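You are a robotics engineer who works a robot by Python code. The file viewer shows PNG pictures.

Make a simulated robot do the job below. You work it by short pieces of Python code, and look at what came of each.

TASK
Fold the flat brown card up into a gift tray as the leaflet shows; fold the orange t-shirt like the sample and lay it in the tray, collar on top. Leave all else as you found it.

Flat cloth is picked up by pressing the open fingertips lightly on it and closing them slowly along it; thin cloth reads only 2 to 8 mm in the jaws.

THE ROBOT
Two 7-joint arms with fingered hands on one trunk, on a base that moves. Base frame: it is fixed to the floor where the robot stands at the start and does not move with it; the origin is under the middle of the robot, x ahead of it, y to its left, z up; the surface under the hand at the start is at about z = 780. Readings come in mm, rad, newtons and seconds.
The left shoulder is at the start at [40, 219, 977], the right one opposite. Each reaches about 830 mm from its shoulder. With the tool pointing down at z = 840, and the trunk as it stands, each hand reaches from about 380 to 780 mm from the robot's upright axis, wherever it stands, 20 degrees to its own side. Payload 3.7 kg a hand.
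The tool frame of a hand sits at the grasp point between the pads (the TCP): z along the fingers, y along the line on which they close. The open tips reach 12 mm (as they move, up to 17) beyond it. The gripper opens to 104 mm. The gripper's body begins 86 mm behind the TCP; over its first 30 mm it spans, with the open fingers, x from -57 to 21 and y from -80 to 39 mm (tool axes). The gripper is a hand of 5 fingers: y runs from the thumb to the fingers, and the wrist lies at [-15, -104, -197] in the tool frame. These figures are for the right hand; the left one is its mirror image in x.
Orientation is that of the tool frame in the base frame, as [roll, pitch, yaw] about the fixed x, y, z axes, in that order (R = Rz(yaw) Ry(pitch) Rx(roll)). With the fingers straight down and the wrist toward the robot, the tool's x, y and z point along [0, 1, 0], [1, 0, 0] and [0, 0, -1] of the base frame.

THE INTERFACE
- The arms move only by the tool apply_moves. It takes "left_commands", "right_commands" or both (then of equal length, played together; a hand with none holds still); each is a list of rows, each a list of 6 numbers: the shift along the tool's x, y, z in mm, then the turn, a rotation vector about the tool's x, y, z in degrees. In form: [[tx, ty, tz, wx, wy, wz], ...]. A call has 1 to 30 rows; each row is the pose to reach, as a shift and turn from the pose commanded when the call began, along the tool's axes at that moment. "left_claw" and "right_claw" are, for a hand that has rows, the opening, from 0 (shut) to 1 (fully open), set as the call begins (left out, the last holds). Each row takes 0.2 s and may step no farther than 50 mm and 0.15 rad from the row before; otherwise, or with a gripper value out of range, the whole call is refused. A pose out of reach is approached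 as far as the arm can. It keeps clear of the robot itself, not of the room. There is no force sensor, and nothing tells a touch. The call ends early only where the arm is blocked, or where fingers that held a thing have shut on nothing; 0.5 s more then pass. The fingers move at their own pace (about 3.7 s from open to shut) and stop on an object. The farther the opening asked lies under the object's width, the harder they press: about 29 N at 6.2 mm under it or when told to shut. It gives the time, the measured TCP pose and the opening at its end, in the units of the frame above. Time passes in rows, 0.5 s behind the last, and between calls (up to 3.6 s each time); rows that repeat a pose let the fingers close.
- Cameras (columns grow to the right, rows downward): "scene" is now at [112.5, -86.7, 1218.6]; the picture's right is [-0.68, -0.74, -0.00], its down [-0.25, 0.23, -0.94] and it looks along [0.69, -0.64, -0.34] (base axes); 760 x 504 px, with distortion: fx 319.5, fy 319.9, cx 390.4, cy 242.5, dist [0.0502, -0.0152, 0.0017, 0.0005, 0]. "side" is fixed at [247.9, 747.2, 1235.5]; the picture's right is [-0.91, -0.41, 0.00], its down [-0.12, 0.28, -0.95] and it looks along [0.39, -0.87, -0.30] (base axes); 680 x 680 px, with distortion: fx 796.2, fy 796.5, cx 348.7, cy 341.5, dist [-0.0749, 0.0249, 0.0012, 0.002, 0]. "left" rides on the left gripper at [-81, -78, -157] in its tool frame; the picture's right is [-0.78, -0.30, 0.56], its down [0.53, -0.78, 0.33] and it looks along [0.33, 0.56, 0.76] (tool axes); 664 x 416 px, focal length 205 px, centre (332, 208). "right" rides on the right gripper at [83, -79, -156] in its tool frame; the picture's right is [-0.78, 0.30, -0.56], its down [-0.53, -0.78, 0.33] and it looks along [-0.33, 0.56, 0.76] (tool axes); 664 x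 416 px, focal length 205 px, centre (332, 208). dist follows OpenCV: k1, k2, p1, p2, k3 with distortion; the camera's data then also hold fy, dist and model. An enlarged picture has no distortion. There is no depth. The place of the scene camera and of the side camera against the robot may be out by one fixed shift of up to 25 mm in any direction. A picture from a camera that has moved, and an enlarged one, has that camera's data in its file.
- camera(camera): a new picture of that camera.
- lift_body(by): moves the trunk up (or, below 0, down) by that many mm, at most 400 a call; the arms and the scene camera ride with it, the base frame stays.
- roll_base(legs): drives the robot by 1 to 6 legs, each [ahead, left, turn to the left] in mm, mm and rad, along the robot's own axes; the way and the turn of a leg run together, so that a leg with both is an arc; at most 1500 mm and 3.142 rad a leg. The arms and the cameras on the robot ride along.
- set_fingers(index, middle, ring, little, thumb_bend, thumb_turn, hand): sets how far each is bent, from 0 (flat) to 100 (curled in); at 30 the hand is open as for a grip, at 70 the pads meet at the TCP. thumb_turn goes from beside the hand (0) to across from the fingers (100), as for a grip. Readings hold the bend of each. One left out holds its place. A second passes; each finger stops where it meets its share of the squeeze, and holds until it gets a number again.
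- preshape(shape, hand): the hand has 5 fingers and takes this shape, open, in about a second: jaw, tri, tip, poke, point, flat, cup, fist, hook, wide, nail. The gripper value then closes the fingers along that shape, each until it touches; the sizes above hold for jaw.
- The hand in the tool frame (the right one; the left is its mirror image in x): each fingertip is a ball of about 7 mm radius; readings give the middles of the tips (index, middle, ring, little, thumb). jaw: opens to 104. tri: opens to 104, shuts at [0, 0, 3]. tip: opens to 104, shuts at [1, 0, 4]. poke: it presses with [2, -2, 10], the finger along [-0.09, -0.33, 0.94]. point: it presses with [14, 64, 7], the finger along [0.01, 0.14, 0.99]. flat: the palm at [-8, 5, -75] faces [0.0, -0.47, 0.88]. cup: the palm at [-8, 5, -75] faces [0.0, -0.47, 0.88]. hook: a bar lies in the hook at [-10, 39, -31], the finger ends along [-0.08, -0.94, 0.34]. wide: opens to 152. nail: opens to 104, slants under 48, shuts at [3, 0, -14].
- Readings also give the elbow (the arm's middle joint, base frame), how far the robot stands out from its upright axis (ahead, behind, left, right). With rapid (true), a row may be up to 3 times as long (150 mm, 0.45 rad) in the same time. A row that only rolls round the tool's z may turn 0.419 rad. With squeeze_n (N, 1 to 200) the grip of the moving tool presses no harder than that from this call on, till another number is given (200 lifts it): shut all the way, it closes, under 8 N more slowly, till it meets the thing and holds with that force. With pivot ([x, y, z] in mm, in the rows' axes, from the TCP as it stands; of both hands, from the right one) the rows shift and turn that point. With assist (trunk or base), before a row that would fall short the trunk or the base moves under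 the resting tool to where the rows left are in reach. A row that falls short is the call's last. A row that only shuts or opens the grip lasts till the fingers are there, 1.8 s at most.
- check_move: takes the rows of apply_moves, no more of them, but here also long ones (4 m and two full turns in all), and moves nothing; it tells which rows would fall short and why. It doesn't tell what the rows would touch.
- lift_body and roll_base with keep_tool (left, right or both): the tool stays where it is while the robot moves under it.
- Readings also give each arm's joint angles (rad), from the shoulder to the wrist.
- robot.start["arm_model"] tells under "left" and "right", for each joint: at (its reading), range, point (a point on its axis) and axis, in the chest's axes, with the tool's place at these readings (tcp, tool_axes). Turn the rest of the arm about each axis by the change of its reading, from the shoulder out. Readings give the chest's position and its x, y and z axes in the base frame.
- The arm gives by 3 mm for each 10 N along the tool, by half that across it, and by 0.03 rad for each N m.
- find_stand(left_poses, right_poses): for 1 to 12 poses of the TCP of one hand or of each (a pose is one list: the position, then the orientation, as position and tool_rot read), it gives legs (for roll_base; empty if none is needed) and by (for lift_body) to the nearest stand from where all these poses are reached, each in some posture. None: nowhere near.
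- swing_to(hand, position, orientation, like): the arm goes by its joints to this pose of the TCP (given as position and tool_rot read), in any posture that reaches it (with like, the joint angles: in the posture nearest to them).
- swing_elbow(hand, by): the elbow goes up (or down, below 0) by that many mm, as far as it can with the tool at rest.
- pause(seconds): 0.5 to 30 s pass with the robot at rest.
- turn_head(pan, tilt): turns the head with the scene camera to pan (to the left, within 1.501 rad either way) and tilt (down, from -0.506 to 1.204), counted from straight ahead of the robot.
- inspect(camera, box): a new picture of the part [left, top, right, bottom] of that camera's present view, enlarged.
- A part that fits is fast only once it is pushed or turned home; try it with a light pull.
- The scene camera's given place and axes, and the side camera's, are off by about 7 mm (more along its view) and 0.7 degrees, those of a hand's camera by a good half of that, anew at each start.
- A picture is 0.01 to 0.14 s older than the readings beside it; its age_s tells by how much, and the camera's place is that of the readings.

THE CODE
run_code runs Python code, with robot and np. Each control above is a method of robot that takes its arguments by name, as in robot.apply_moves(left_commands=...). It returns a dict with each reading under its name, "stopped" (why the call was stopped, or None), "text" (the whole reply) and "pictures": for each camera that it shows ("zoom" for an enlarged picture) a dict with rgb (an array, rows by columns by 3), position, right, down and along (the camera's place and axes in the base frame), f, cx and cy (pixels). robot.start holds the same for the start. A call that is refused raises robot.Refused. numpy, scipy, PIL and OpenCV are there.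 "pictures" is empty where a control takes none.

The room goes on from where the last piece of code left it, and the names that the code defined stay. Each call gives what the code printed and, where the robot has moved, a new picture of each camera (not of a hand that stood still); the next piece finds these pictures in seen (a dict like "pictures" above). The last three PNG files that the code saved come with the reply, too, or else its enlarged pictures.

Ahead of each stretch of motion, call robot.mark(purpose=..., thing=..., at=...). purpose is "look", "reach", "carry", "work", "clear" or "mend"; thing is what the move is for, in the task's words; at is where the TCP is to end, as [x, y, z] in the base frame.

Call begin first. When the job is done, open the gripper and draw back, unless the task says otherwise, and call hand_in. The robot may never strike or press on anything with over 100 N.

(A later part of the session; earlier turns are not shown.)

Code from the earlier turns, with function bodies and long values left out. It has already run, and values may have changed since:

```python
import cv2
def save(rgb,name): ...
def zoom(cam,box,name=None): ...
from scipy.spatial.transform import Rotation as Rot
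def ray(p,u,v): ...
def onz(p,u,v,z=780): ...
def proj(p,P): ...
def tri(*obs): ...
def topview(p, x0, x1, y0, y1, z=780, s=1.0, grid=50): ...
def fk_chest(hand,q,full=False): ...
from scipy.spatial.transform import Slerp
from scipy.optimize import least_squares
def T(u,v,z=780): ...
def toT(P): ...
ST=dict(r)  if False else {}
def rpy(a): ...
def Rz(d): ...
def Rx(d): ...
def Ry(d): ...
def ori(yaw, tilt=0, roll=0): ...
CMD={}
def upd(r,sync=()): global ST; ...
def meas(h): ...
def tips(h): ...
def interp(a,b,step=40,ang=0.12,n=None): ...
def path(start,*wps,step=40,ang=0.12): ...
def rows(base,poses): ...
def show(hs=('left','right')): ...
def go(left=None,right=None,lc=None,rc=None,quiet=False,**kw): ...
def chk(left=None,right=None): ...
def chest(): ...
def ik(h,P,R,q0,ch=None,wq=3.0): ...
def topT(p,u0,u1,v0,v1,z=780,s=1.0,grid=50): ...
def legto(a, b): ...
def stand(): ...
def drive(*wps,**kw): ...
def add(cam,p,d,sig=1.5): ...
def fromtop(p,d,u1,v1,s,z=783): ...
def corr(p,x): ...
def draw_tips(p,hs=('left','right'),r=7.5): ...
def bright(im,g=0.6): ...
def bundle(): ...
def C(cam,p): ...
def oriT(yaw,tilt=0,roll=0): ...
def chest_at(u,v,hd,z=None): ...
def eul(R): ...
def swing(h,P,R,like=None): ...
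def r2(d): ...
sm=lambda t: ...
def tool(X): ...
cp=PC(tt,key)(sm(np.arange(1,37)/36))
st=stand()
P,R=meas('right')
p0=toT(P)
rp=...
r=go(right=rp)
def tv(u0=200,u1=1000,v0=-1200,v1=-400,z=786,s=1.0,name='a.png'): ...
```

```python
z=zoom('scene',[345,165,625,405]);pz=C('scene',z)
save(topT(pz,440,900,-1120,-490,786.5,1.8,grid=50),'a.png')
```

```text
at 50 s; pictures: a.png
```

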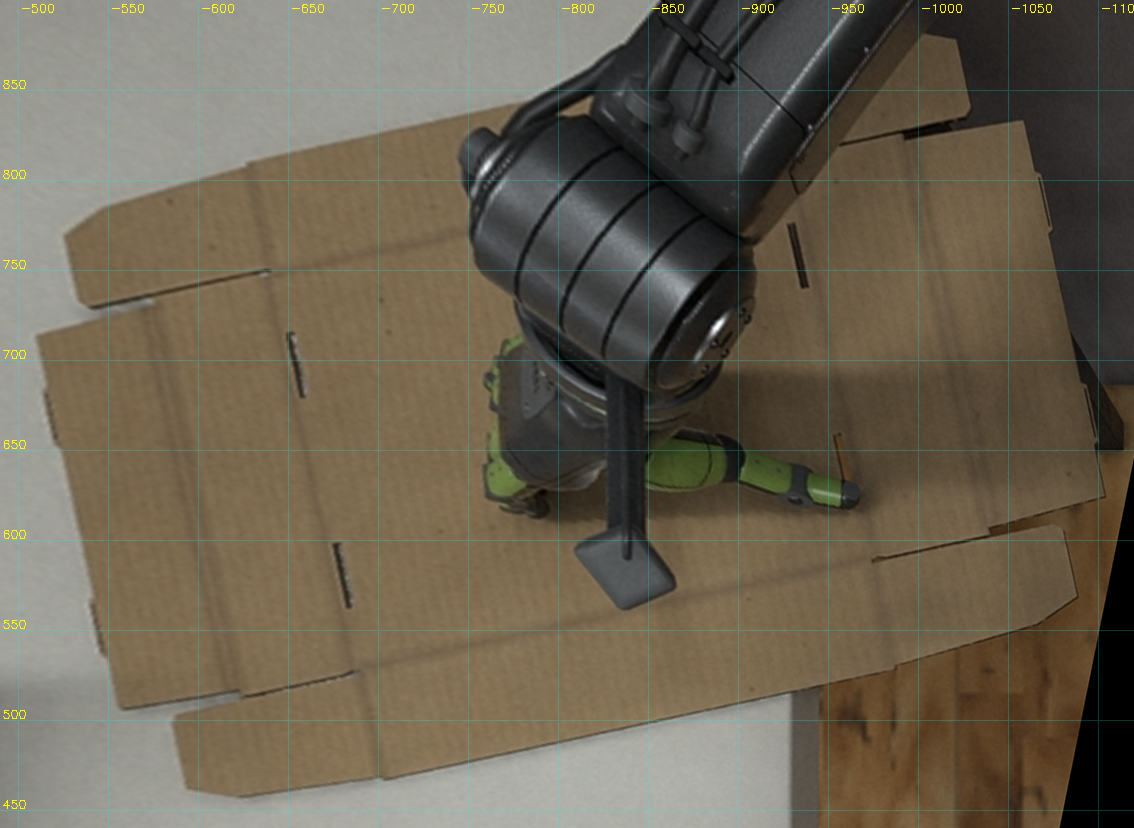

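```python
CARD=dict(c=np.array([669,-807.2]),ang=102.4)
ZC=786.0
def K(a,b,z):
    A=r2(CARD['ang'])@[1,0];B=r2(CARD['ang'])@[0,1];p=CARD['c']+a*A+b*B;return T(p[0],p[1],z)
def toK(P):
    t=toT(P);d=r2(-CARD['ang'])@(t[:2]-CARD['c']);return np.array([d[0],d[1],t[2]])
def oriK(yaw,tilt=0,roll=0): return oriT(CARD['ang']+yaw,tilt,roll)
def at(Pw,R,pt): return (np.array(Pw,float)-R@np.array(pt,float),R)   # pose that puts tool point pt at Pw
def resample(poses,n):
    d=np.r_[0,np.cumsum([max(np.linalg.norm(b[0]-a[0]),300*Rot.from_matrix(a[1].T@b[1]).magnitude(),1e-3) for a,b in zip(poses,poses[1:])])]
    s=Slerp(d,Rot.from_matrix([p[1] for p in poses]));t=np.clip(np.linspace(0,d[-1],n+1)[1:],0,d[-1])
    Ps=np.array([p[0] for p in poses]);return [(np.array([np.interp(x,d,Ps[:,i]) for i in range(3)]),s(x).as_matrix()) for x in t]
Rh=oriK(80,0);Ph,_=at(K(10,-5,0),Rh,[-18,85,0]);Ph[2]=776
P0,_=CMD['right']
rp=path(CMD['right'],(P0+[0,0,24],None,12),(Ph+[0,0,24],Rh,25),(Ph+[0,0,8],None,10),(Ph,None,5))
TH=np.array([0,-38,4.])
Rl=oriK(-90,-50)
lp=path(CMD['left'],at(K(-130,290,900),oriK(-75,-40),TH)+(42,),at(K(-122,215,790),Rl,TH)+(30,),at(K(-122,200,762),Rl,TH)+(15,))
print(len(rp),len(lp));chk(lp,rp)
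q=np.array(ST['left_joint angles'])
for P,R in lp[::3]+[lp[-1]]:
    q,e,pp=ik('left',P,R,q);print(np.round(q,2).tolist(),round(e,1),toT(pp[3]),toT(pp[5]))
```

```text
20 19
left every row is in reach
left fingertips at the last pose, as now bent (base frame): [[712.0, -857.0, 836.0], [707.0, -840.0, 836.0], [699.0, -825.0, 840.0], [678.0, -818.0, 850.0], [640.0, -879.0, 747.0]]
right every row is in reach
right fingertips at the last pose, as now bent (base frame): [[803.0, -697.0, 790.0], [791.0, -685.0, 781.0], [794.0, -657.0, 786.0], [796.0, -644.0, 813.0], [964.0, -658.0, 791.0]]
[1.66, 1.05, -0.95, 2.06, 1.41, -1.71, 0.86] 0.0 [  -78.3 -1165.9  1153.4] [  133.9 -1051.9  1321.1]
[1.43, 1.11, -0.96, 2.33, 1.26, -1.3, 0.87] 0.0 [  -87.2 -1179.1  1115. ] [  162.2 -1079.4  1233.3]
[1.15, 1.05, -1.04, 2.44, 0.9, -0.93, 0.83] 0.1 [  -77.2 -1173.9  1063.6] [  192.5 -1086.5  1139.4]
[0.89, 0.88, -1.16, 2.34, 0.58, -0.56, 0.64] 0.0 [  -44.7 -1163.1   997.3] [  231.1 -1074.1  1043.3]
[0.88, 0.75, -1.38, 2.06, 0.51, -0.15, 0.49] 0.1 [  -12.6 -1143.9   972.3] [  261.7 -1040.9   954.5]
[0.93, 0.57, -1.6, 1.7, 0.42, 0.26, 0.53] 0.1 [   34.5 -1112.6   960.1] [  289.7 -1000.2   868.6]
[0.89, 0.5, -1.6, 1.59, 0.4, 0.31, 0.51] 0.0 [   54.9 -1111.9   944. ] [ 304.4 -996.9  840.6]
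[0.89, 0.5, -1.6, 1.59, 0.4, 0.31, 0.51] 0.0 [   55.  -1111.9   944. ] [ 304.4 -996.9  840.5]
at 50 s; pictures: scene, side
```

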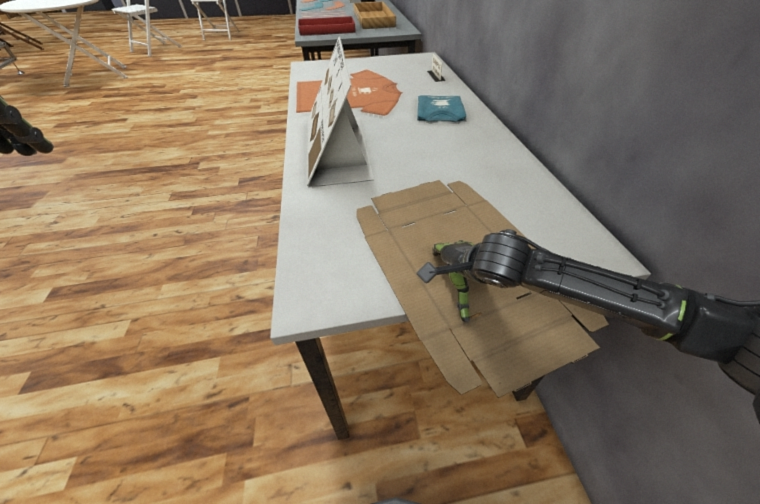

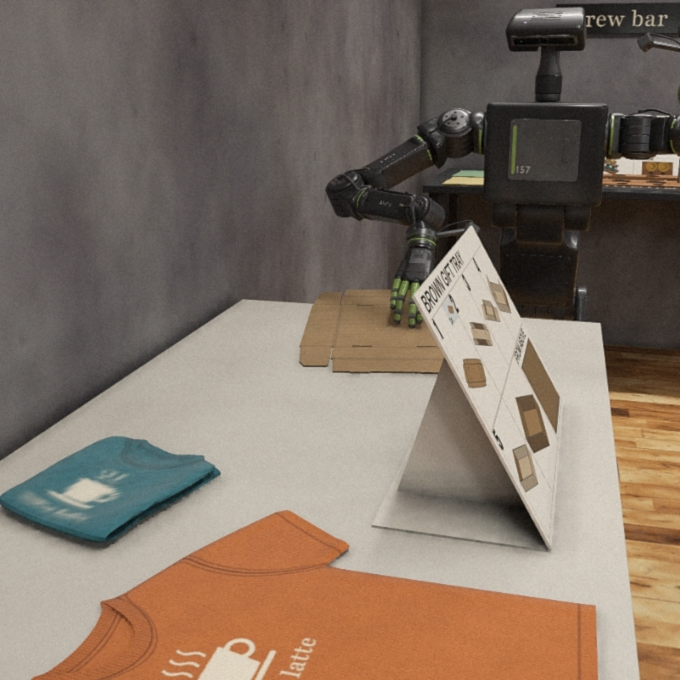

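```python
robot.mark(purpose='reach',thing="brown card's left side wall",at=lp[-1][0].tolist())
r=go(lp,rp,lc=0.6);print(r['left_fingertips'],r['right_fingertips']);print([toK(t) for t in tips('left')])
def look(cam,P,half=90,name=None,g=0.65,tipsOf=()):
    p=C(cam,robot.camera(camera=cam)['pictures'][cam]);u,v=proj(p,P)[0];d=np.linalg.norm(P-p['position'])
    H,W=p['rgb'].shape[:2];hh=max(half*p['f']/d,H/12);hw=hh*W/H
    hw=min(hw,W/2);hh=min(hh,H/2);u=np.clip(u,hw,W-hw);v=np.clip(v,hh,H-hh)
    z=C(cam,zoom(cam,[int(u-hw),int(v-hh),int(u+hw),int(v+hh)]))
    if name: save(bright(draw_tips(z,tipsOf) if tipsOf else z['rgb'],g),name)
    return z
za_=look('scene',K(-100,150,786),110,'a.png',tipsOf=['left']);zb_=look('left',K(-122,170,786),70,'b.png',tipsOf=['left'])
```

```text
left T [ 521.5 -965.4  793.4] err [ 0.8 -0.7 -0.3] rot err [-0.1  0.1 -0.1] open 61.3 elbowT [   54.6 -1109.3   950. ] q [0.91, 0.51, -1.64, 1.6, 0.51, 0.32, 0.42]
right T [ 758.1 -810.4  779.7] err [0.7 0.3 3.7] rot err [-1.2 -0.4  0.1] open 151.2 elbowT [  785.2 -1070.5  1033.9] q [1.19, 0.57, -1.02, 0.4, 1.78, -1.59, -1.88]
[[-6.3, 38.3, 4.2], [11.0, 37.6, 4.5], [27.2, 39.4, -0.1], [43.2, 40.5, -12.4], [0.1, -38.6, 3.1]] [[6.3, 82.2, -15.4], [-11.0, 92.2, -7.5], [-30.4, 81.1, -8.9], [-46.0, 78.7, -38.2], [1.1, -83.4, -14.4]]
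[array([-129.1,  150.2,  820.1]), array([-111.8,  150.5,  819.4]), array([-95.6, 152.9, 823.7]), array([-79.6, 161.6, 832.4]), array([-122.8,  200.4,  761.8])]
at 55 s; pictures: scene, right, left, side, a.png, b.png
```

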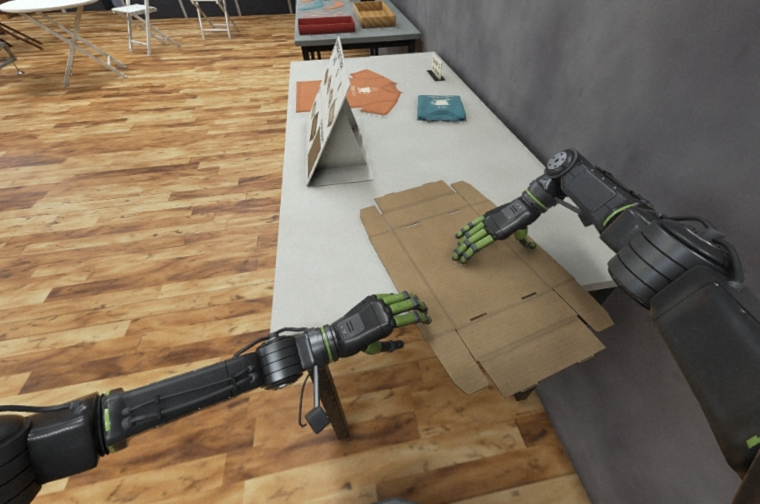

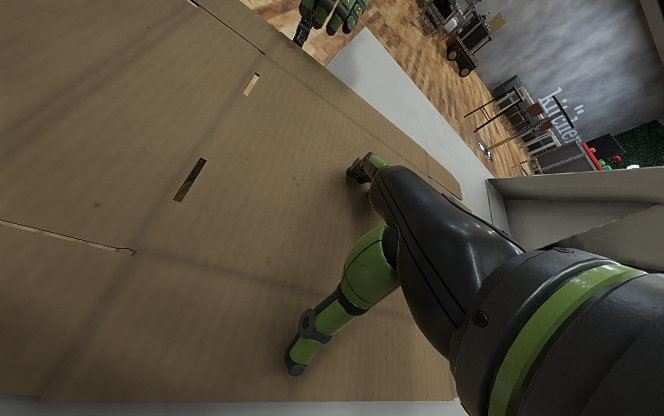

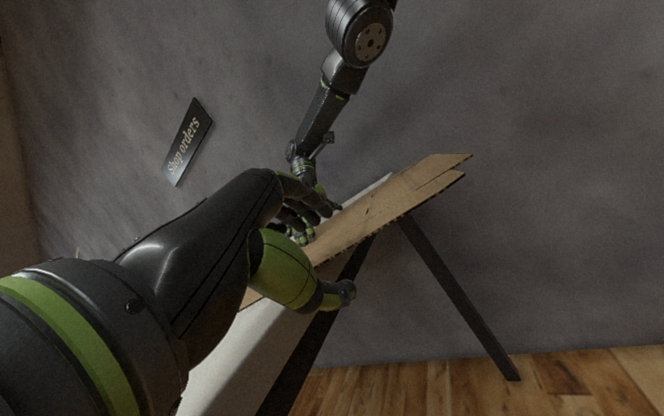

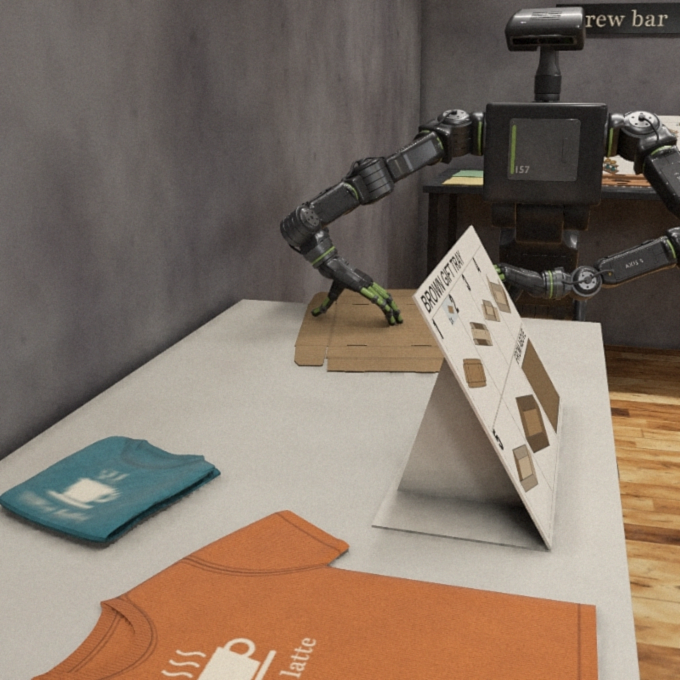

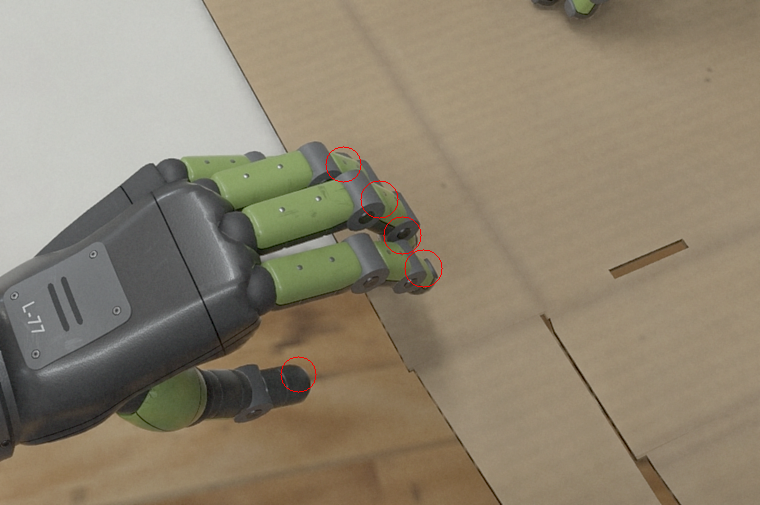

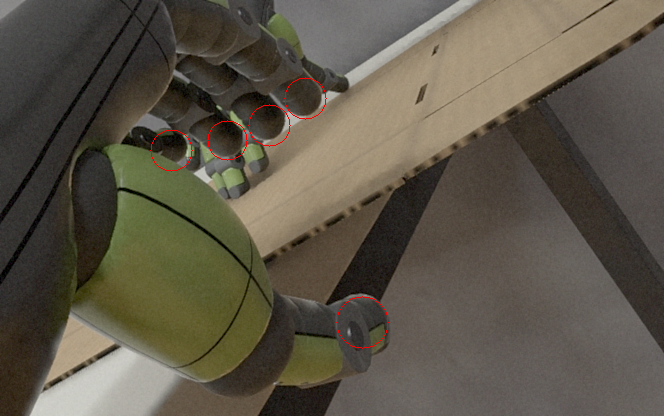

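```python
MODEL=dict(BC_nl=(-146,114),BC_nr=(-146,-114),BC_fl=(146,114),BC_fr=(146,-114),S_nl=(-141,59),S_nr=(-141,-59),S_fl=(141,59),S_fr=(141,-59),WC_nl=(-146,176),WC_fl=(146,176),WC_nr=(-146,-176),WC_fr=(146,-176),IC_nl=(-278,105.5),IC_nr=(-278,-105.5),IC_fl=(278,105.5),IC_fr=(278,-105.5))
def fitcard(obs,z=None):
    W=np.array([toT(onz(p,u,v,z or ZC))[:2] for p,n,u,v in obs]);M=np.array([MODEL[n] for p,n,u,v in obs],float)
    a=M-M.mean(0);b=W-W.mean(0);ang=np.degrees(np.arctan2((a[:,0]*b[:,1]-a[:,1]*b[:,0]).sum(),(a*b).sum()))
    c=W.mean(0)-r2(ang)@M.mean(0);CARD['c']=c;CARD['ang']=ang
    print('card',c,round(ang,1),'res',np.round(np.linalg.norm(M@r2(ang).T+c-W,axis=1),1))
ps=C('scene',seen['scene'])
fitcard([(za_,'BC_nl',545,317),(za_,'WC_nl',412,371),(za_,'S_nl',649,258),(ps,'S_nr',528.5,296),(ps,'S_fl',412,225),(ps,'IC_fl',374.5,199),(ps,'IC_fr',442,180),(ps,'IC_nr',604,347)])
print(toK(tips('left')[4]))
```

```text
card [ 679.9 -809.3] 102.6 res [1.2 1.2 0.7 0.8 1.4 0.3 1.8 0.7]
[-117.8  210.9  761.8]
at 55 s; pictures: none, as the robot has not moved
```

```python
TH=np.array([0.1,-38.6,3.1])
def arcpt(th,r,n): t=np.radians(th);return r*np.cos(t)+n*np.sin(t),r*np.sin(t)-n*np.cos(t)
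def wallpose(side,th,a=-118,r=45,n=11.5,pt=None):
    o,zz=arcpt(th,r,n);R=oriK(-90*side,-50+20*np.clip(th/115,0,1.2))
    return at(K(a,side*(112+o),ZC+zz),R,TH if pt is None else pt)
lp=path(CMD['left'],wallpose(1,-8)+(20,))+[wallpose(1,t) for t in np.arange(0,116,11.5)]
chk(lp)
robot.mark(purpose='work',thing="brown card's left side wall",at=lp[-1][0].tolist())
r=go(lp);print(r['left_fingertips'])
za_=look('scene',K(-60,110,800),150,'a.png')
```

```text
left every row is in reach
left fingertips at the last pose, as now bent (base frame): [[817.0, -815.0, 869.0], [811.0, -799.0, 869.0], [804.0, -785.0, 873.0], [794.0, -772.0, 885.0], [753.0, -835.0, 832.0]]
left T [ 636.1 -941.9  853.1] err [ 0.3 -1.7 -0.5] rot err [ 0.1 -0.2 -0. ] open 58.8 elbowT [  171.3 -1024.2  1060. ] q [1.37, 0.12, -1.83, 1.52, 0.78, -0.14, 0.64]
[[-6.3, 38.3, 4.2], [11.0, 37.6, 4.5], [27.2, 39.4, -0.1], [43.0, 41.8, -11.6], [-1.3, -35.5, 4.0]]
at 58 s; pictures: scene, left, side, a.png
```

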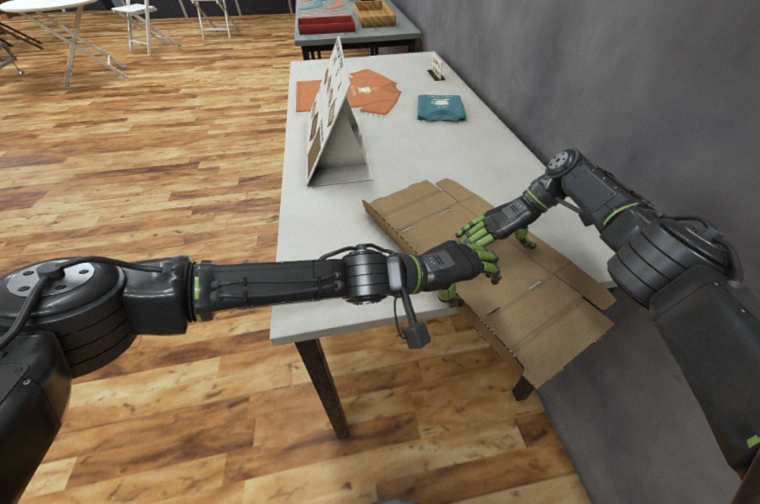

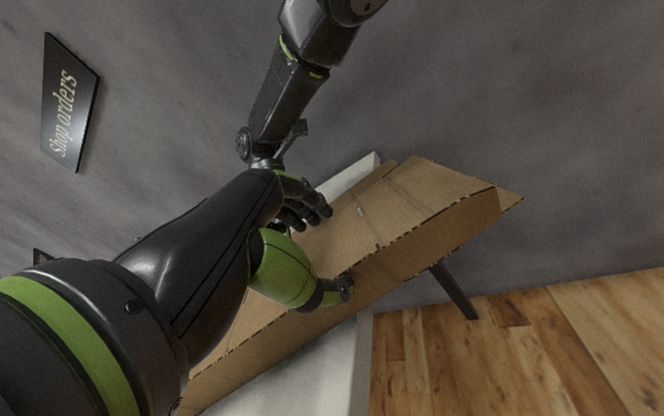

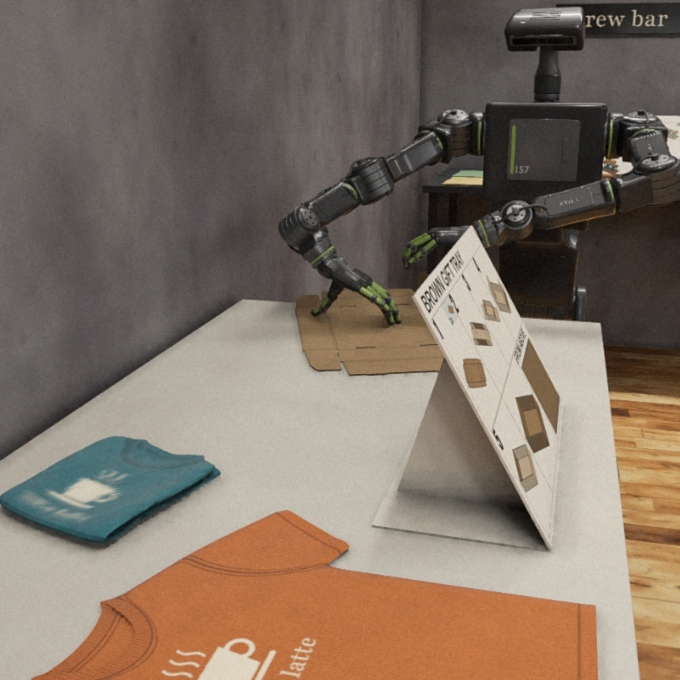

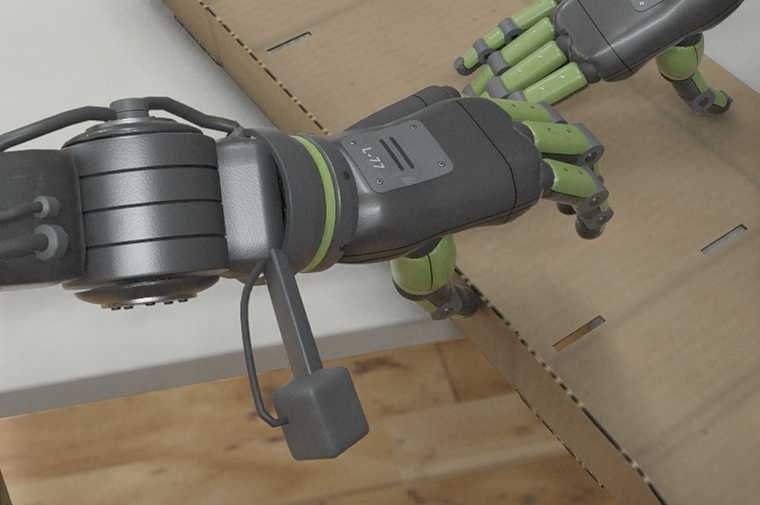

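```python
ps=C('scene',seen['scene'])
zf=look('scene',K(200,40,800),130,'a.png');zn=look('scene',K(-190,-20,800),130,'b.png')
fitcard([(za_,'S_nl',579,333),(za_,'S_nr',724,240),(za_,'S_fl',290,42),(ps,'IC_fr',428,179),(ps,'IC_nr',613.5,323)])
print([toK(t) for t in tips('left')],[toK(t) for t in tips('right')])
```

```text
card [ 686.6 -800.8] 111.6 res [3.4 2.7 1.7 3.2 3.6]
[array([-124.4,   65. ,  868.6]), array([-107.2,   62.7,  867.9]), array([-91.1,  60.8, 872.7]), array([-74.9,  61.9, 883.8]), array([-109.5,  127.5,  831.9])] [array([-11.6,  14.9, 799.1]), array([  5.3,  15.7, 790.3]), array([ 21.8,   0.5, 792.8]), array([ 35.9,  -6.8, 822.2]), array([ -63. , -142.5,  792.6])]
at 58 s; pictures: a.png, b.png
```

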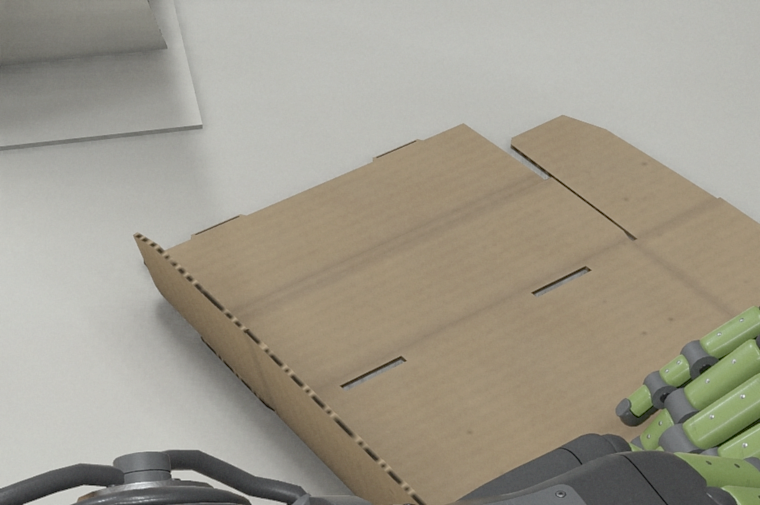

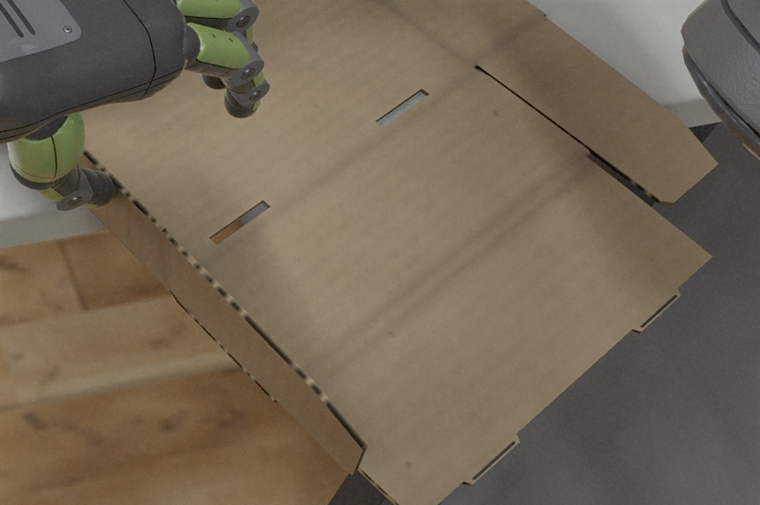

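```python
fitcard([(zn,'S_nl',240,222),(zn,'S_nr',402,107),(zn,'BC_nr',476,67),(zf,'S_fl',373,372),(zf,'S_fr',562,281),(zf,'BC_fr',636,239),(zf,'IC_fr',464,124),(zn,'IC_nr',712,257)])
ANG=dict(wl=85,wr=0,e_nl=0,e_nr=0,e_fl=0,e_fr=0,on=0,sn=0,inn=0,of=0,sf=0,inf=0)
def wallP(side,w,a,r,ear=None,d=0):
    # point on wall (ear=None) or on its ear at distance d from the ear crease; a=+-146 for the ear crease
    t=np.radians(w);e=np.array([0,side*np.cos(t),np.sin(t)]);n=np.array([0,-side*np.sin(t),np.cos(t)])
    p=np.array([a,side*112,0])+r*e
    if ear is not None: x=np.radians(ear);p=p+d*(np.cos(x)*np.array([np.sign(a),0,0])+np.sin(x)*n)
    return K(p[0],p[1],ZC+p[2])
def endP(end,o,s,i,d,b):
    # d: distance from base crease along the flap
    p=np.array([146.,0]);A=0
    for L,x in((64,o),(7,s),(99,i)):
        A+=np.radians(x);l=min(d,L);p=p+l*np.array([np.cos(A),np.sin(A)]);d-=l
        if d<=0:break
    return K(end*p[0],b,ZC+p[1])
def wire(A=None):
    A=A or ANG;L=[[K(a,b,ZC) for a,b in[(-146,-112),(-146,112),(146,112),(146,-112),(-146,-112)]]]
    for a in(-141,141):
        for b in(-59,59): L.append([K(a+x,b+y,ZC) for x,y in[(-2.5,-18),(2.5,-18),(2.5,18),(-2.5,18),(-2.5,-18)]])
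    for side,sn in((1,'l'),(-1,'r')):
        w=A['w'+sn];L.append([wallP(side,w,a,r) for a,r in[(-146,0),(-146,64),(146,64),(146,0)]])
        for end,en in((-1,'n'),(1,'f')):
            L.append([wallP(side,w,146*end,r,A['e_'+en+sn],d) for d,r in[(0,3),(100,3),(105,6),(105,46),(82,57),(0,62)]])
    for end,en in((-1,'n'),(1,'f')):
        x=(end,A['o'+en],A['s'+en],A['in'+en])
        L.append([endP(*x,d,b) for d,b in[(0,113),(64,113),(64,-113),(0,-113)]])
        L.append([endP(*x,d,b) for d,b in[(71,109),(132,105.5),(132,77),(135,75),(135,43),(132,41),(132,-41),(135,-43),(135,-75),(132,-77),(132,-105.5),(71,-109),(71,109)]])
    return L
def overlay(p,name=None,A=None,g=0.7):
    im=bright(p['rgb'],g).copy()
    for l in wire(A):
        l=np.array(l)
        for a,b in zip(l,l[1:]):
            seg=np.linspace(a,b,8);seg=seg[(seg-p['position'])@p['along']>25]
            if len(seg)>1:
                uv=proj(p,seg)
                if np.abs(uv).max()<5000: cv2.polylines(im,[np.round(uv*8).astype(np.int32)],False,(0,90,255),1,cv2.LINE_AA,3)
    if name: save(im,name)
    return im
R_=oriK(-90,-30)
lp=path(CMD['left'],at(K(-100,165,822),R_,TH)+(14,),at(K(-10,178,815),R_,TH)+(30,))
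robot.mark(purpose='reach',thing="brown card's left side wall",at=lp[-1][0].tolist())
r=go(lp);print([toK(t) for t in tips('left')])
zz=look('scene',K(0,0,800),260);overlay(zz,'a.png')
```

```text
card [ 688.  -799.3] 113.3 res [1.5 1.2 1.  2.4 1.5 0.1 1.7 2.7]
left T [ 558.4 -866.2  837. ] err [0.7 0.1 0. ] rot err [-0.1 -0.2  0.1] open 61.5 elbowT [  119.6 -1035.9  1044.7] q [1.31, 0.29, -1.77, 1.48, 0.76, -0.13, 0.61]
[array([-16.7, 110.3, 852.6]), array([  0.6, 110.7, 852. ]), array([ 16.9, 111.4, 856.8]), array([ 32.7, 115. , 867.9]), array([ -9.7, 177.9, 814.7])]
at 60 s; pictures: scene, left, side, a.png
```

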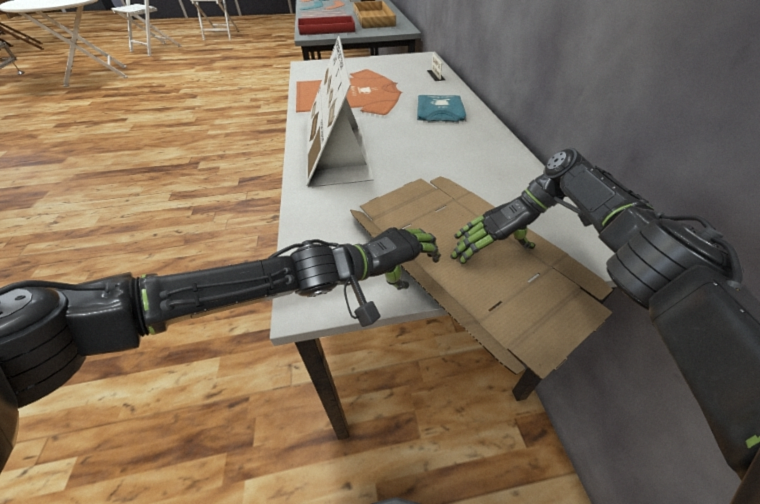

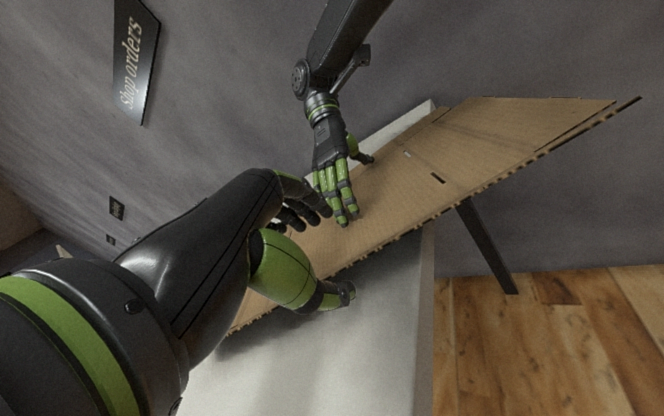

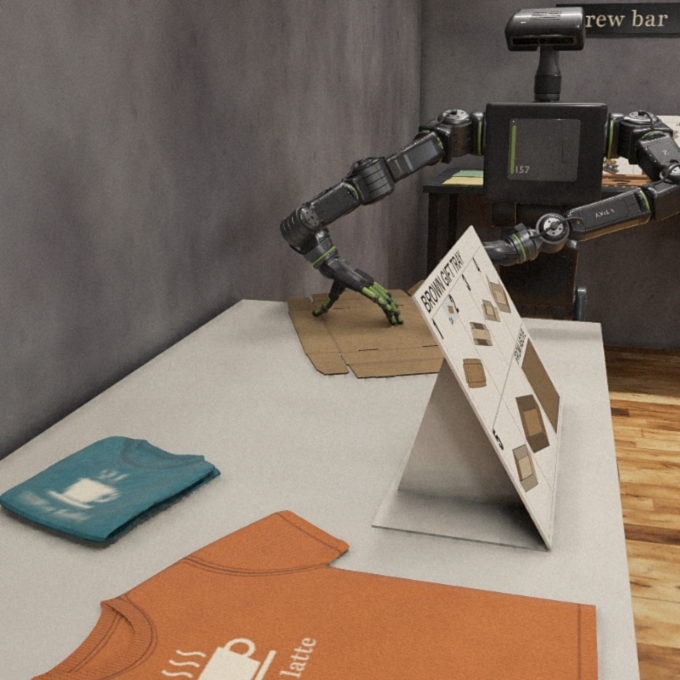

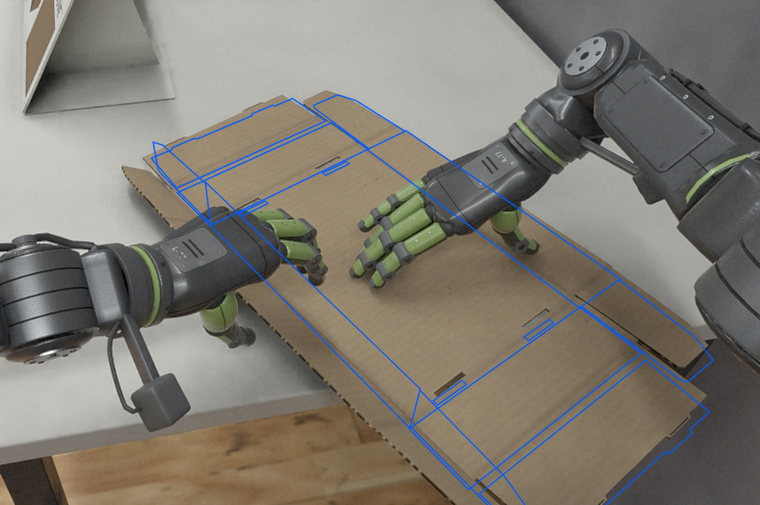

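```python
fitcard([(zz,'S_nl',449,383),(zz,'S_nr',535.5,317.5),(zz,'BC_nr',576,295),(zz,'S_fr',327,163),(zz,'IC_fr',283,95),(zz,'IC_nr',705,398)])
def solve1(p,uv,fn,lo=-10,hi=190):
    xs=np.arange(lo,hi,0.5);e=[np.linalg.norm(proj(p,fn(x))[0]-uv) for x in xs];i=int(np.argmin(e));return xs[i],round(e[i],1)
print(solve1(zz,(122,167),lambda w:wallP(1,w,146,46,0,105)))
ANG['wl']=45
zf=look('scene',K(200,100,800),90);overlay(zf,'a.png')
overlay(C('left',seen['left']),'b.png')
```

```text
card [ 687.5 -790.4] 114.9 res [0.7 2.1 1.5 2.5 0.6 2.9]
(np.float64(33.5), np.float64(0.1))
at 60 s; pictures: a.png, b.png
```

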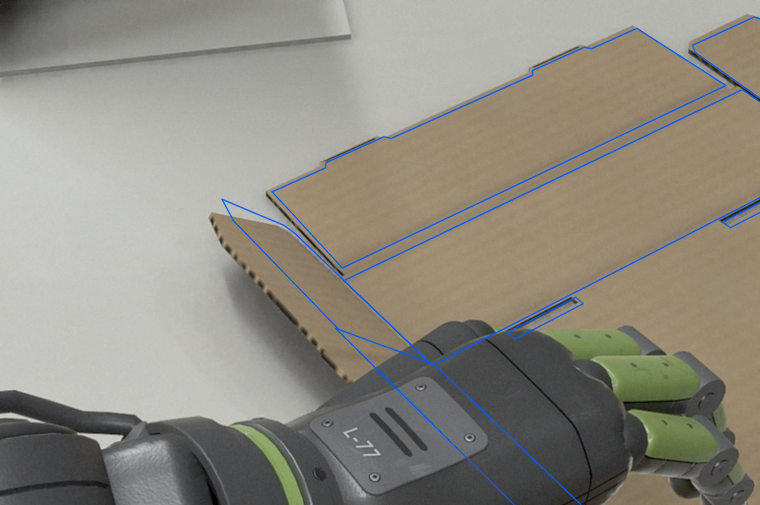

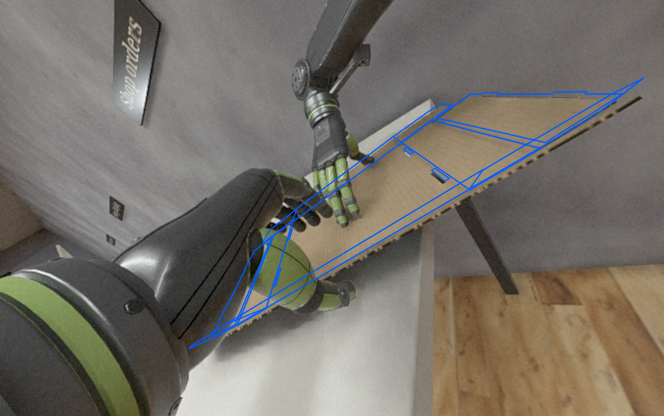

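```python
def wallpose(side,th,a=0,r=45,n=11.5,tilt=-40,pt=None):
    o,zz_=arcpt(th,r,n)
    return at(K(a,side*(112+o),ZC+zz_),oriK(-90*side,tilt),TH if pt is None else pt)
lp=path(CMD['left'],wallpose(1,32,a=-5,r=50,n=14,tilt=-35)+(14,))+[wallpose(1,t,a=-3) for t in np.linspace(45,141,9)]
chk(lp)
robot.mark(purpose='work',thing="brown card's left side wall",at=lp[-1][0].tolist())
r=go(lp);print([toK(t) for t in tips('left')])
ANG['wl']=140
zz=look('scene',K(0,0,800),260);overlay(zz,'a.png')
```

```text
left every row is in reach
left fingertips at the last pose, as now bent (base frame): [[794.0, -688.0, 872.0], [784.0, -674.0, 872.0], [773.0, -662.0, 876.0], [760.0, -652.0, 887.0], [741.0, -717.0, 823.0]]
left T [ 637.2 -817.   852.9] err [-0.2  0.2  2.5] rot err [ 0.2  0.2 -0.1] open 59.6 elbowT [  198.7 -1035.9  1019. ] q [1.23, 0.04, -1.68, 1.1, 0.7, 0.04, 0.61]
[array([ -9. ,  24.7, 874.2]), array([  8.3,  25.1, 873.5]), array([ 24.5,  26.7, 878.2]), array([ 40.2,  32.3, 888.6]), array([ -1. ,  82.2, 828.7])]
at 63 s; pictures: scene, right, left, side, a.png
```

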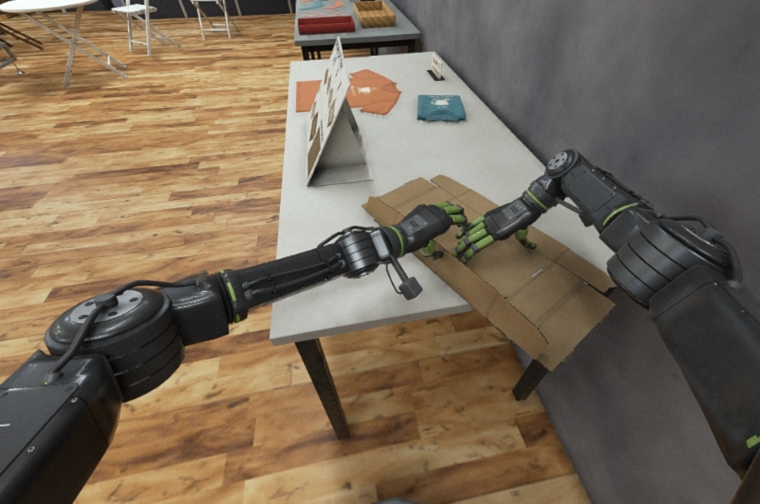

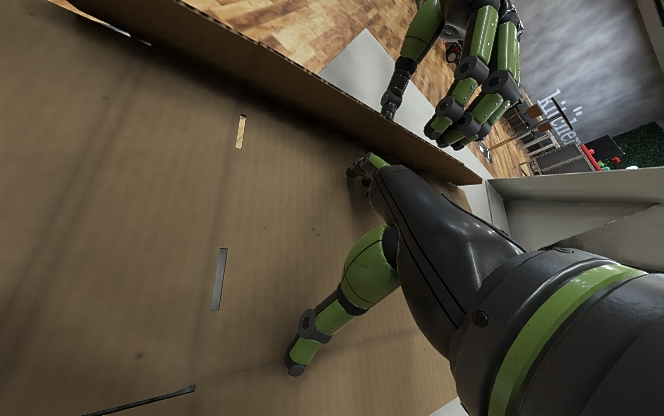

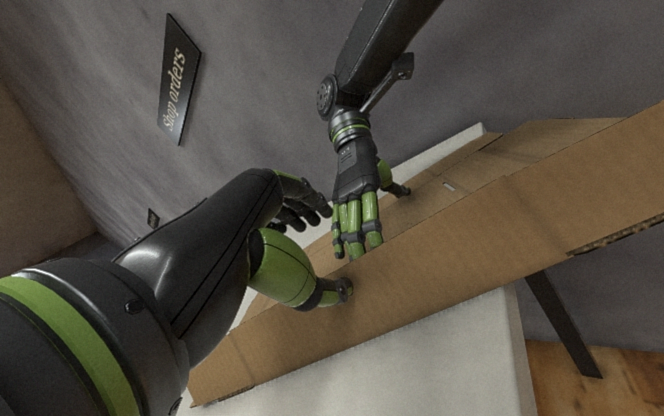

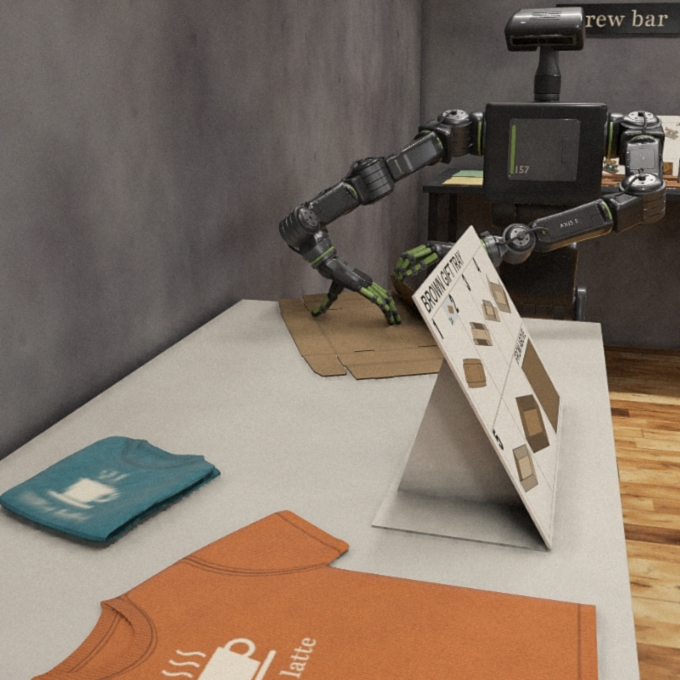

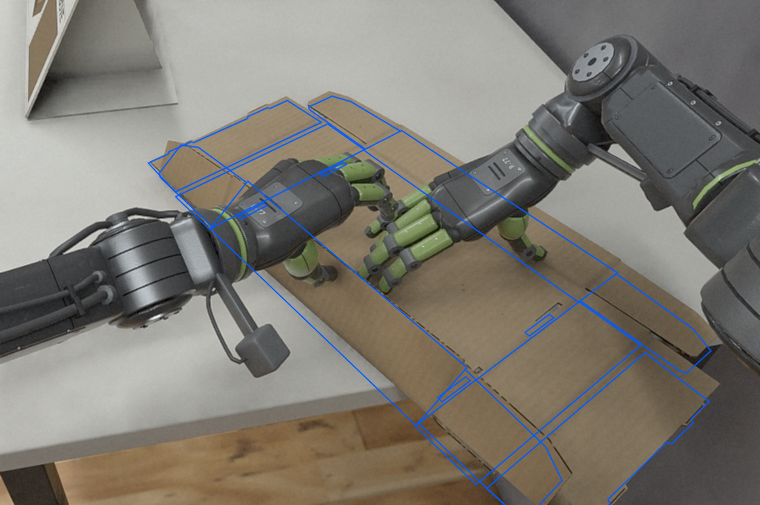

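```python
fitcard([(zz,'S_nr',549,311),(zz,'BC_nr',586,289),(zz,'IC_fr',280,97),(zz,'IC_nr',719,386),(zz,'IC_fl',149,164)])
print(solve1(zz,(169,141),lambda w:wallP(1,w,146,46,0,105)),solve1(zz,(571,473),lambda w:wallP(1,w,-146,46,0,105)),solve1(zz,(478,369),lambda w:wallP(1,w,-146,64)))
print(toK(tips('left')[4]),[toK(t) for t in tips('right')])
ANG['wl']=128
pr=C('right',robot.camera(camera='right')['pictures']['right']);overlay(pr,'a.png')
```

```text
card [ 697.4 -784.2] 117.5 res [3.3 1.6 5.  4.4 0.6]
(np.float64(113.5), np.float64(1.3)) (np.float64(105.0), np.float64(0.8)) (np.float64(172.0), np.float64(5.4))
[  1.8  93.8 828.7] [array([-23. ,  34.6, 796.2]), array([  4.2,  33.9, 790.3]), array([  9. ,  17.2, 789.9]), array([ 22.5,   8.8, 819.2]), array([ -87.2, -118.6,  791.5])]
at 63 s; pictures: a.png
```

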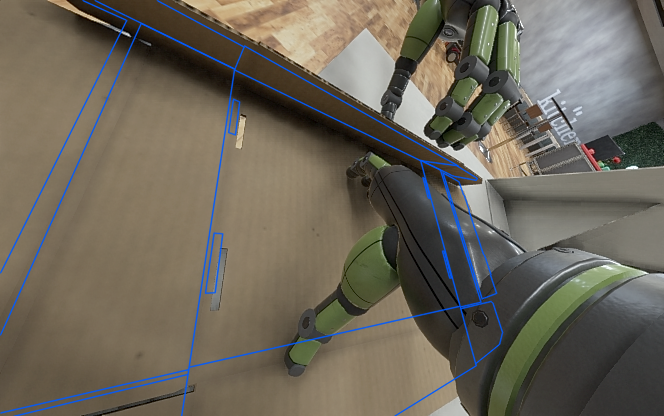

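```python
def mp(n):
    k,s_=n.split('_');end=-1 if s_[0]=='n' else 1;side=1 if s_[1]=='l' else -1;w=ANG['w'+s_[1]];x=(end,ANG['o'+s_[0]],ANG['s'+s_[0]],ANG['in'+s_[0]]);e=ANG['e_'+s_]
    if k=='S':return K(141*end,59*side,ZC)
    if k=='BC':return K(146*end,114*side,ZC)
    if k=='WC':return wallP(side,w,146*end,64)
    if k=='ET':return wallP(side,w,146*end,46,e,105)
    if k=='EC':return wallP(side,w,146*end,57,e,82)
    if k=='EB':return wallP(side,w,146*end,4,e,103)
    if k=='OC':return endP(*x,64,113*side)
    if k=='IC':return endP(*x,132,105.5*side)
    if k=='TB':return endP(*x,134,59*side)
def fit(obs,free=(),pose=True,quiet=False):
    def setx(x):
        if pose: CARD['c']=np.array(x[:2]);CARD['ang']=x[2]
        for k,v in zip(free,x[3:]): ANG[k]=v
    x0=np.r_[CARD['c'],CARD['ang'],[ANG[k] for k in free]]
    def f(x):
        setx(x);res=[]
        for p,n,u,v in obs:
            P=mp(n);d=(P-p['position'])@p['along'];res+=list((proj(p,P)[0]-[u,v])*d/p['f'])
        return np.r_[res,0.003*(x-x0)]
    s=least_squares(f,x0,loss='soft_l1',f_scale=2);setx(s.x)
    if not quiet: print('card',CARD['c'],round(CARD['ang'],1),{k:round(ANG[k],1) for k in free},'res',np.round(np.linalg.norm(s.fun[:2*len(obs)].reshape(-1,2),axis=1),1))
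zf=look('scene',K(210,20,800),110,'a.png');zn=look('scene',K(-200,-10,800),140,'b.png')
```

```text
at 63 s; pictures: a.png, b.png
```

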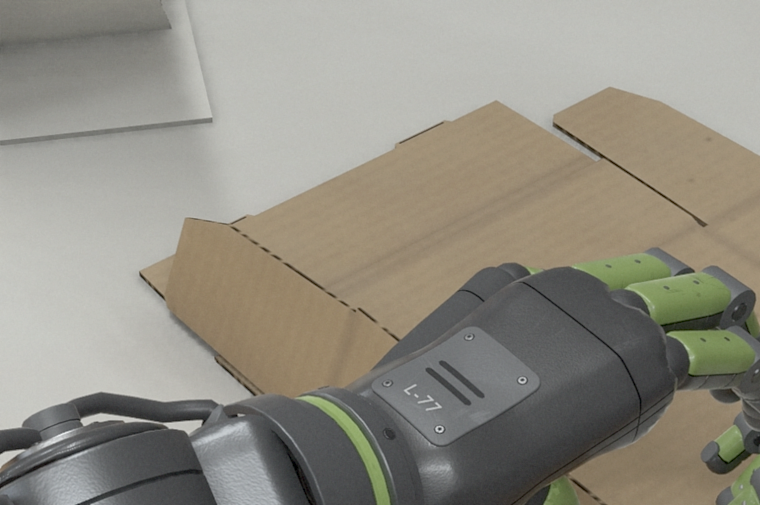

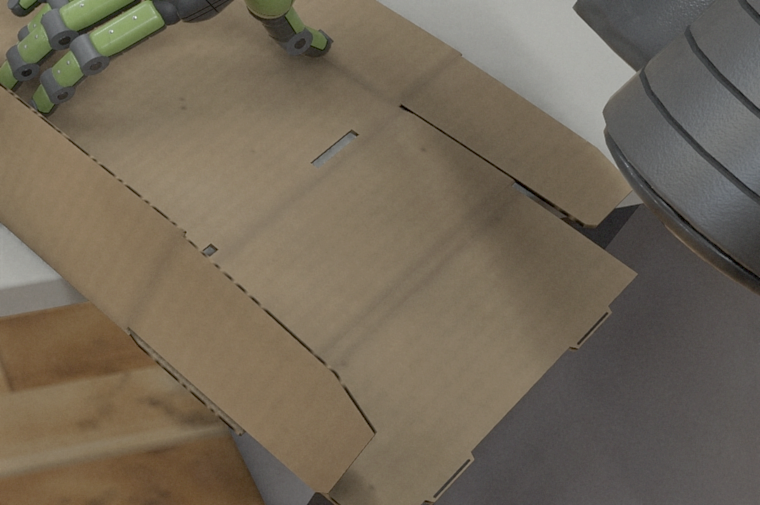

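```python
fit([(zf,'IC_fl',139,272),(zf,'IC_fr',496,100),(zf,'BC_fr',706,225),(zf,'ET_fr',610,87),(zf,'ET_fl',186,218),(zf,'WC_fl',358,309),(zf,'EC_fl',231,225),(zn,'S_nr',335,148),(zn,'BC_nr',401,106),(zn,'IC_nr',637,274),(zn,'WC_nr',462,54),(zn,'WC_nl',185,233),(zn,'ET_nl',375,433),(zn,'BC_nl',129,328)],['wl'])
print(toK(tips('left')[4]));show()
save(np.vstack([overlay(zf),overlay(zn)]),'a.png')
```

```text
card [ 699.5 -783.2] 117.1 {'wl': np.float64(107.9)} res [2.2 1.8 0.6 1.8 0.6 1.1 2.8 0.7 0.5 2.3 0.1 1.2 1.5 2.1]
[  1.1  96.1 828.7]
left T [ 637.2 -817.   852.9] err [-0.2  0.2  2.5] rot err [ 0.2  0.2 -0.1] open 59.6 elbowT [  198.7 -1035.9  1019. ] q [1.23, 0.04, -1.68, 1.1, 0.7, 0.04, 0.61]
right T [ 758.8 -810.8  778.8] err [1.4 0.  2.8] rot err [-1.4 -0.4 -0. ] open 151.2 elbowT [  784.1 -1070.2  1034. ] q [1.19, 0.56, -1.02, 0.39, 1.78, -1.59, -1.89]
at 63 s; pictures: a.png
```

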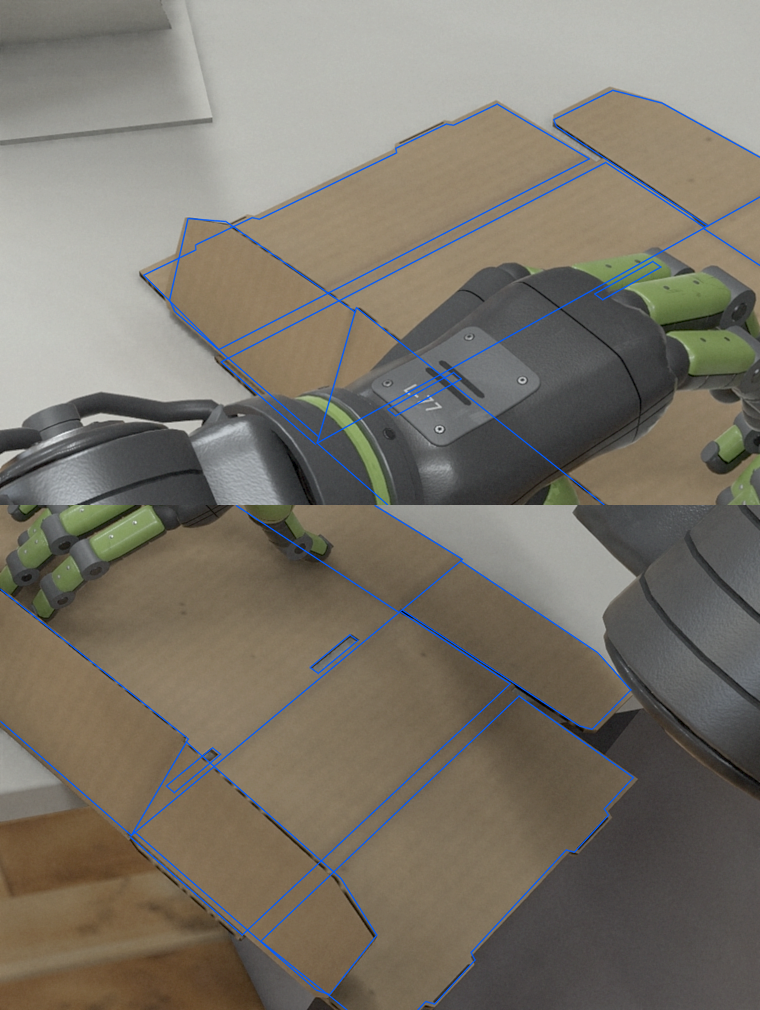

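```python
Pt=tips('left')[4]
z1=look('scene',Pt,50,'a.png',tipsOf=['left','right']);z2=look('right',Pt,60,'b.png',tipsOf=['left']);z3=look('left',Pt,50,'c.png',tipsOf=['left','right'])
```

```text
at 63 s; pictures: a.png, b.png, c.png
```

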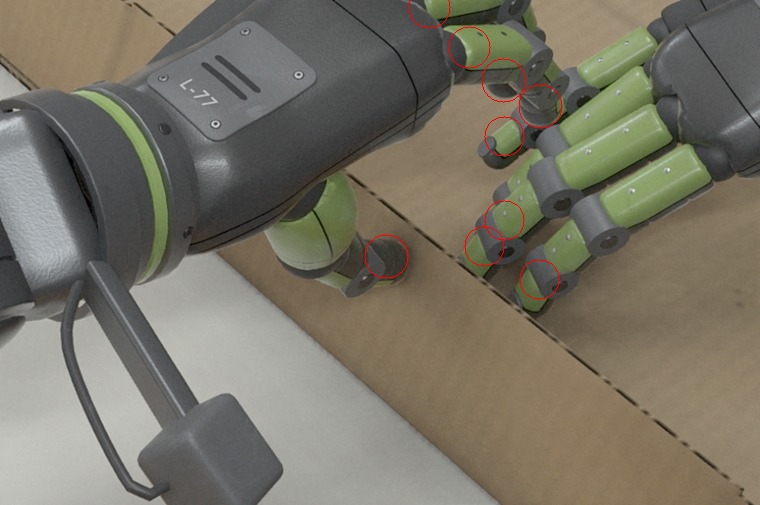

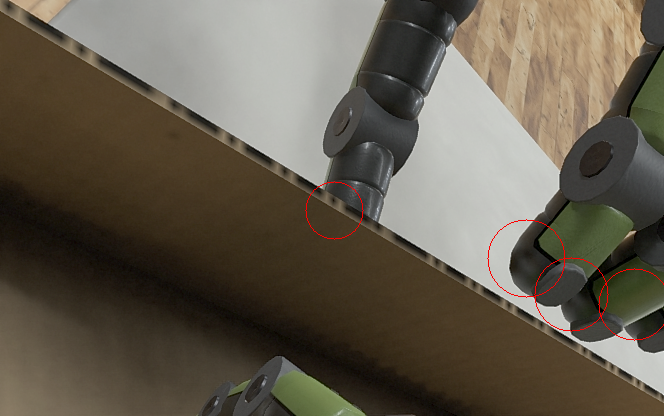

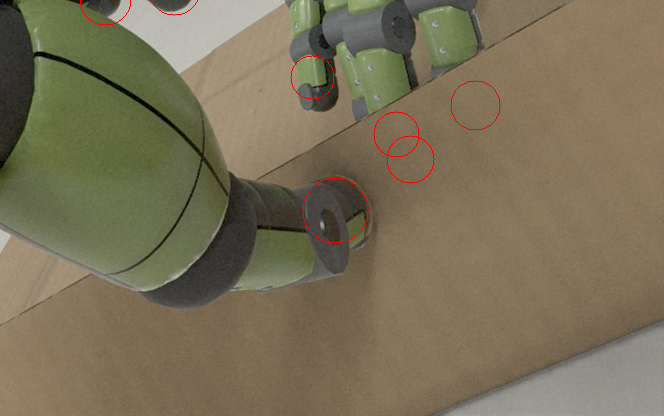

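```python
pl=C('left',robot.camera(camera='left')['pictures']['left']);pr=C('right',robot.camera(camera='right')['pictures']['right'])
zl1=C('left',zoom('left',[420,80,664,280]));save(bright(zl1['rgb']),'a.png')
zr1=C('right',zoom('right',[120,100,340,416]));save(bright(zr1['rgb']),'b.png')
```

```text
at 63 s; pictures: a.png, b.png
```

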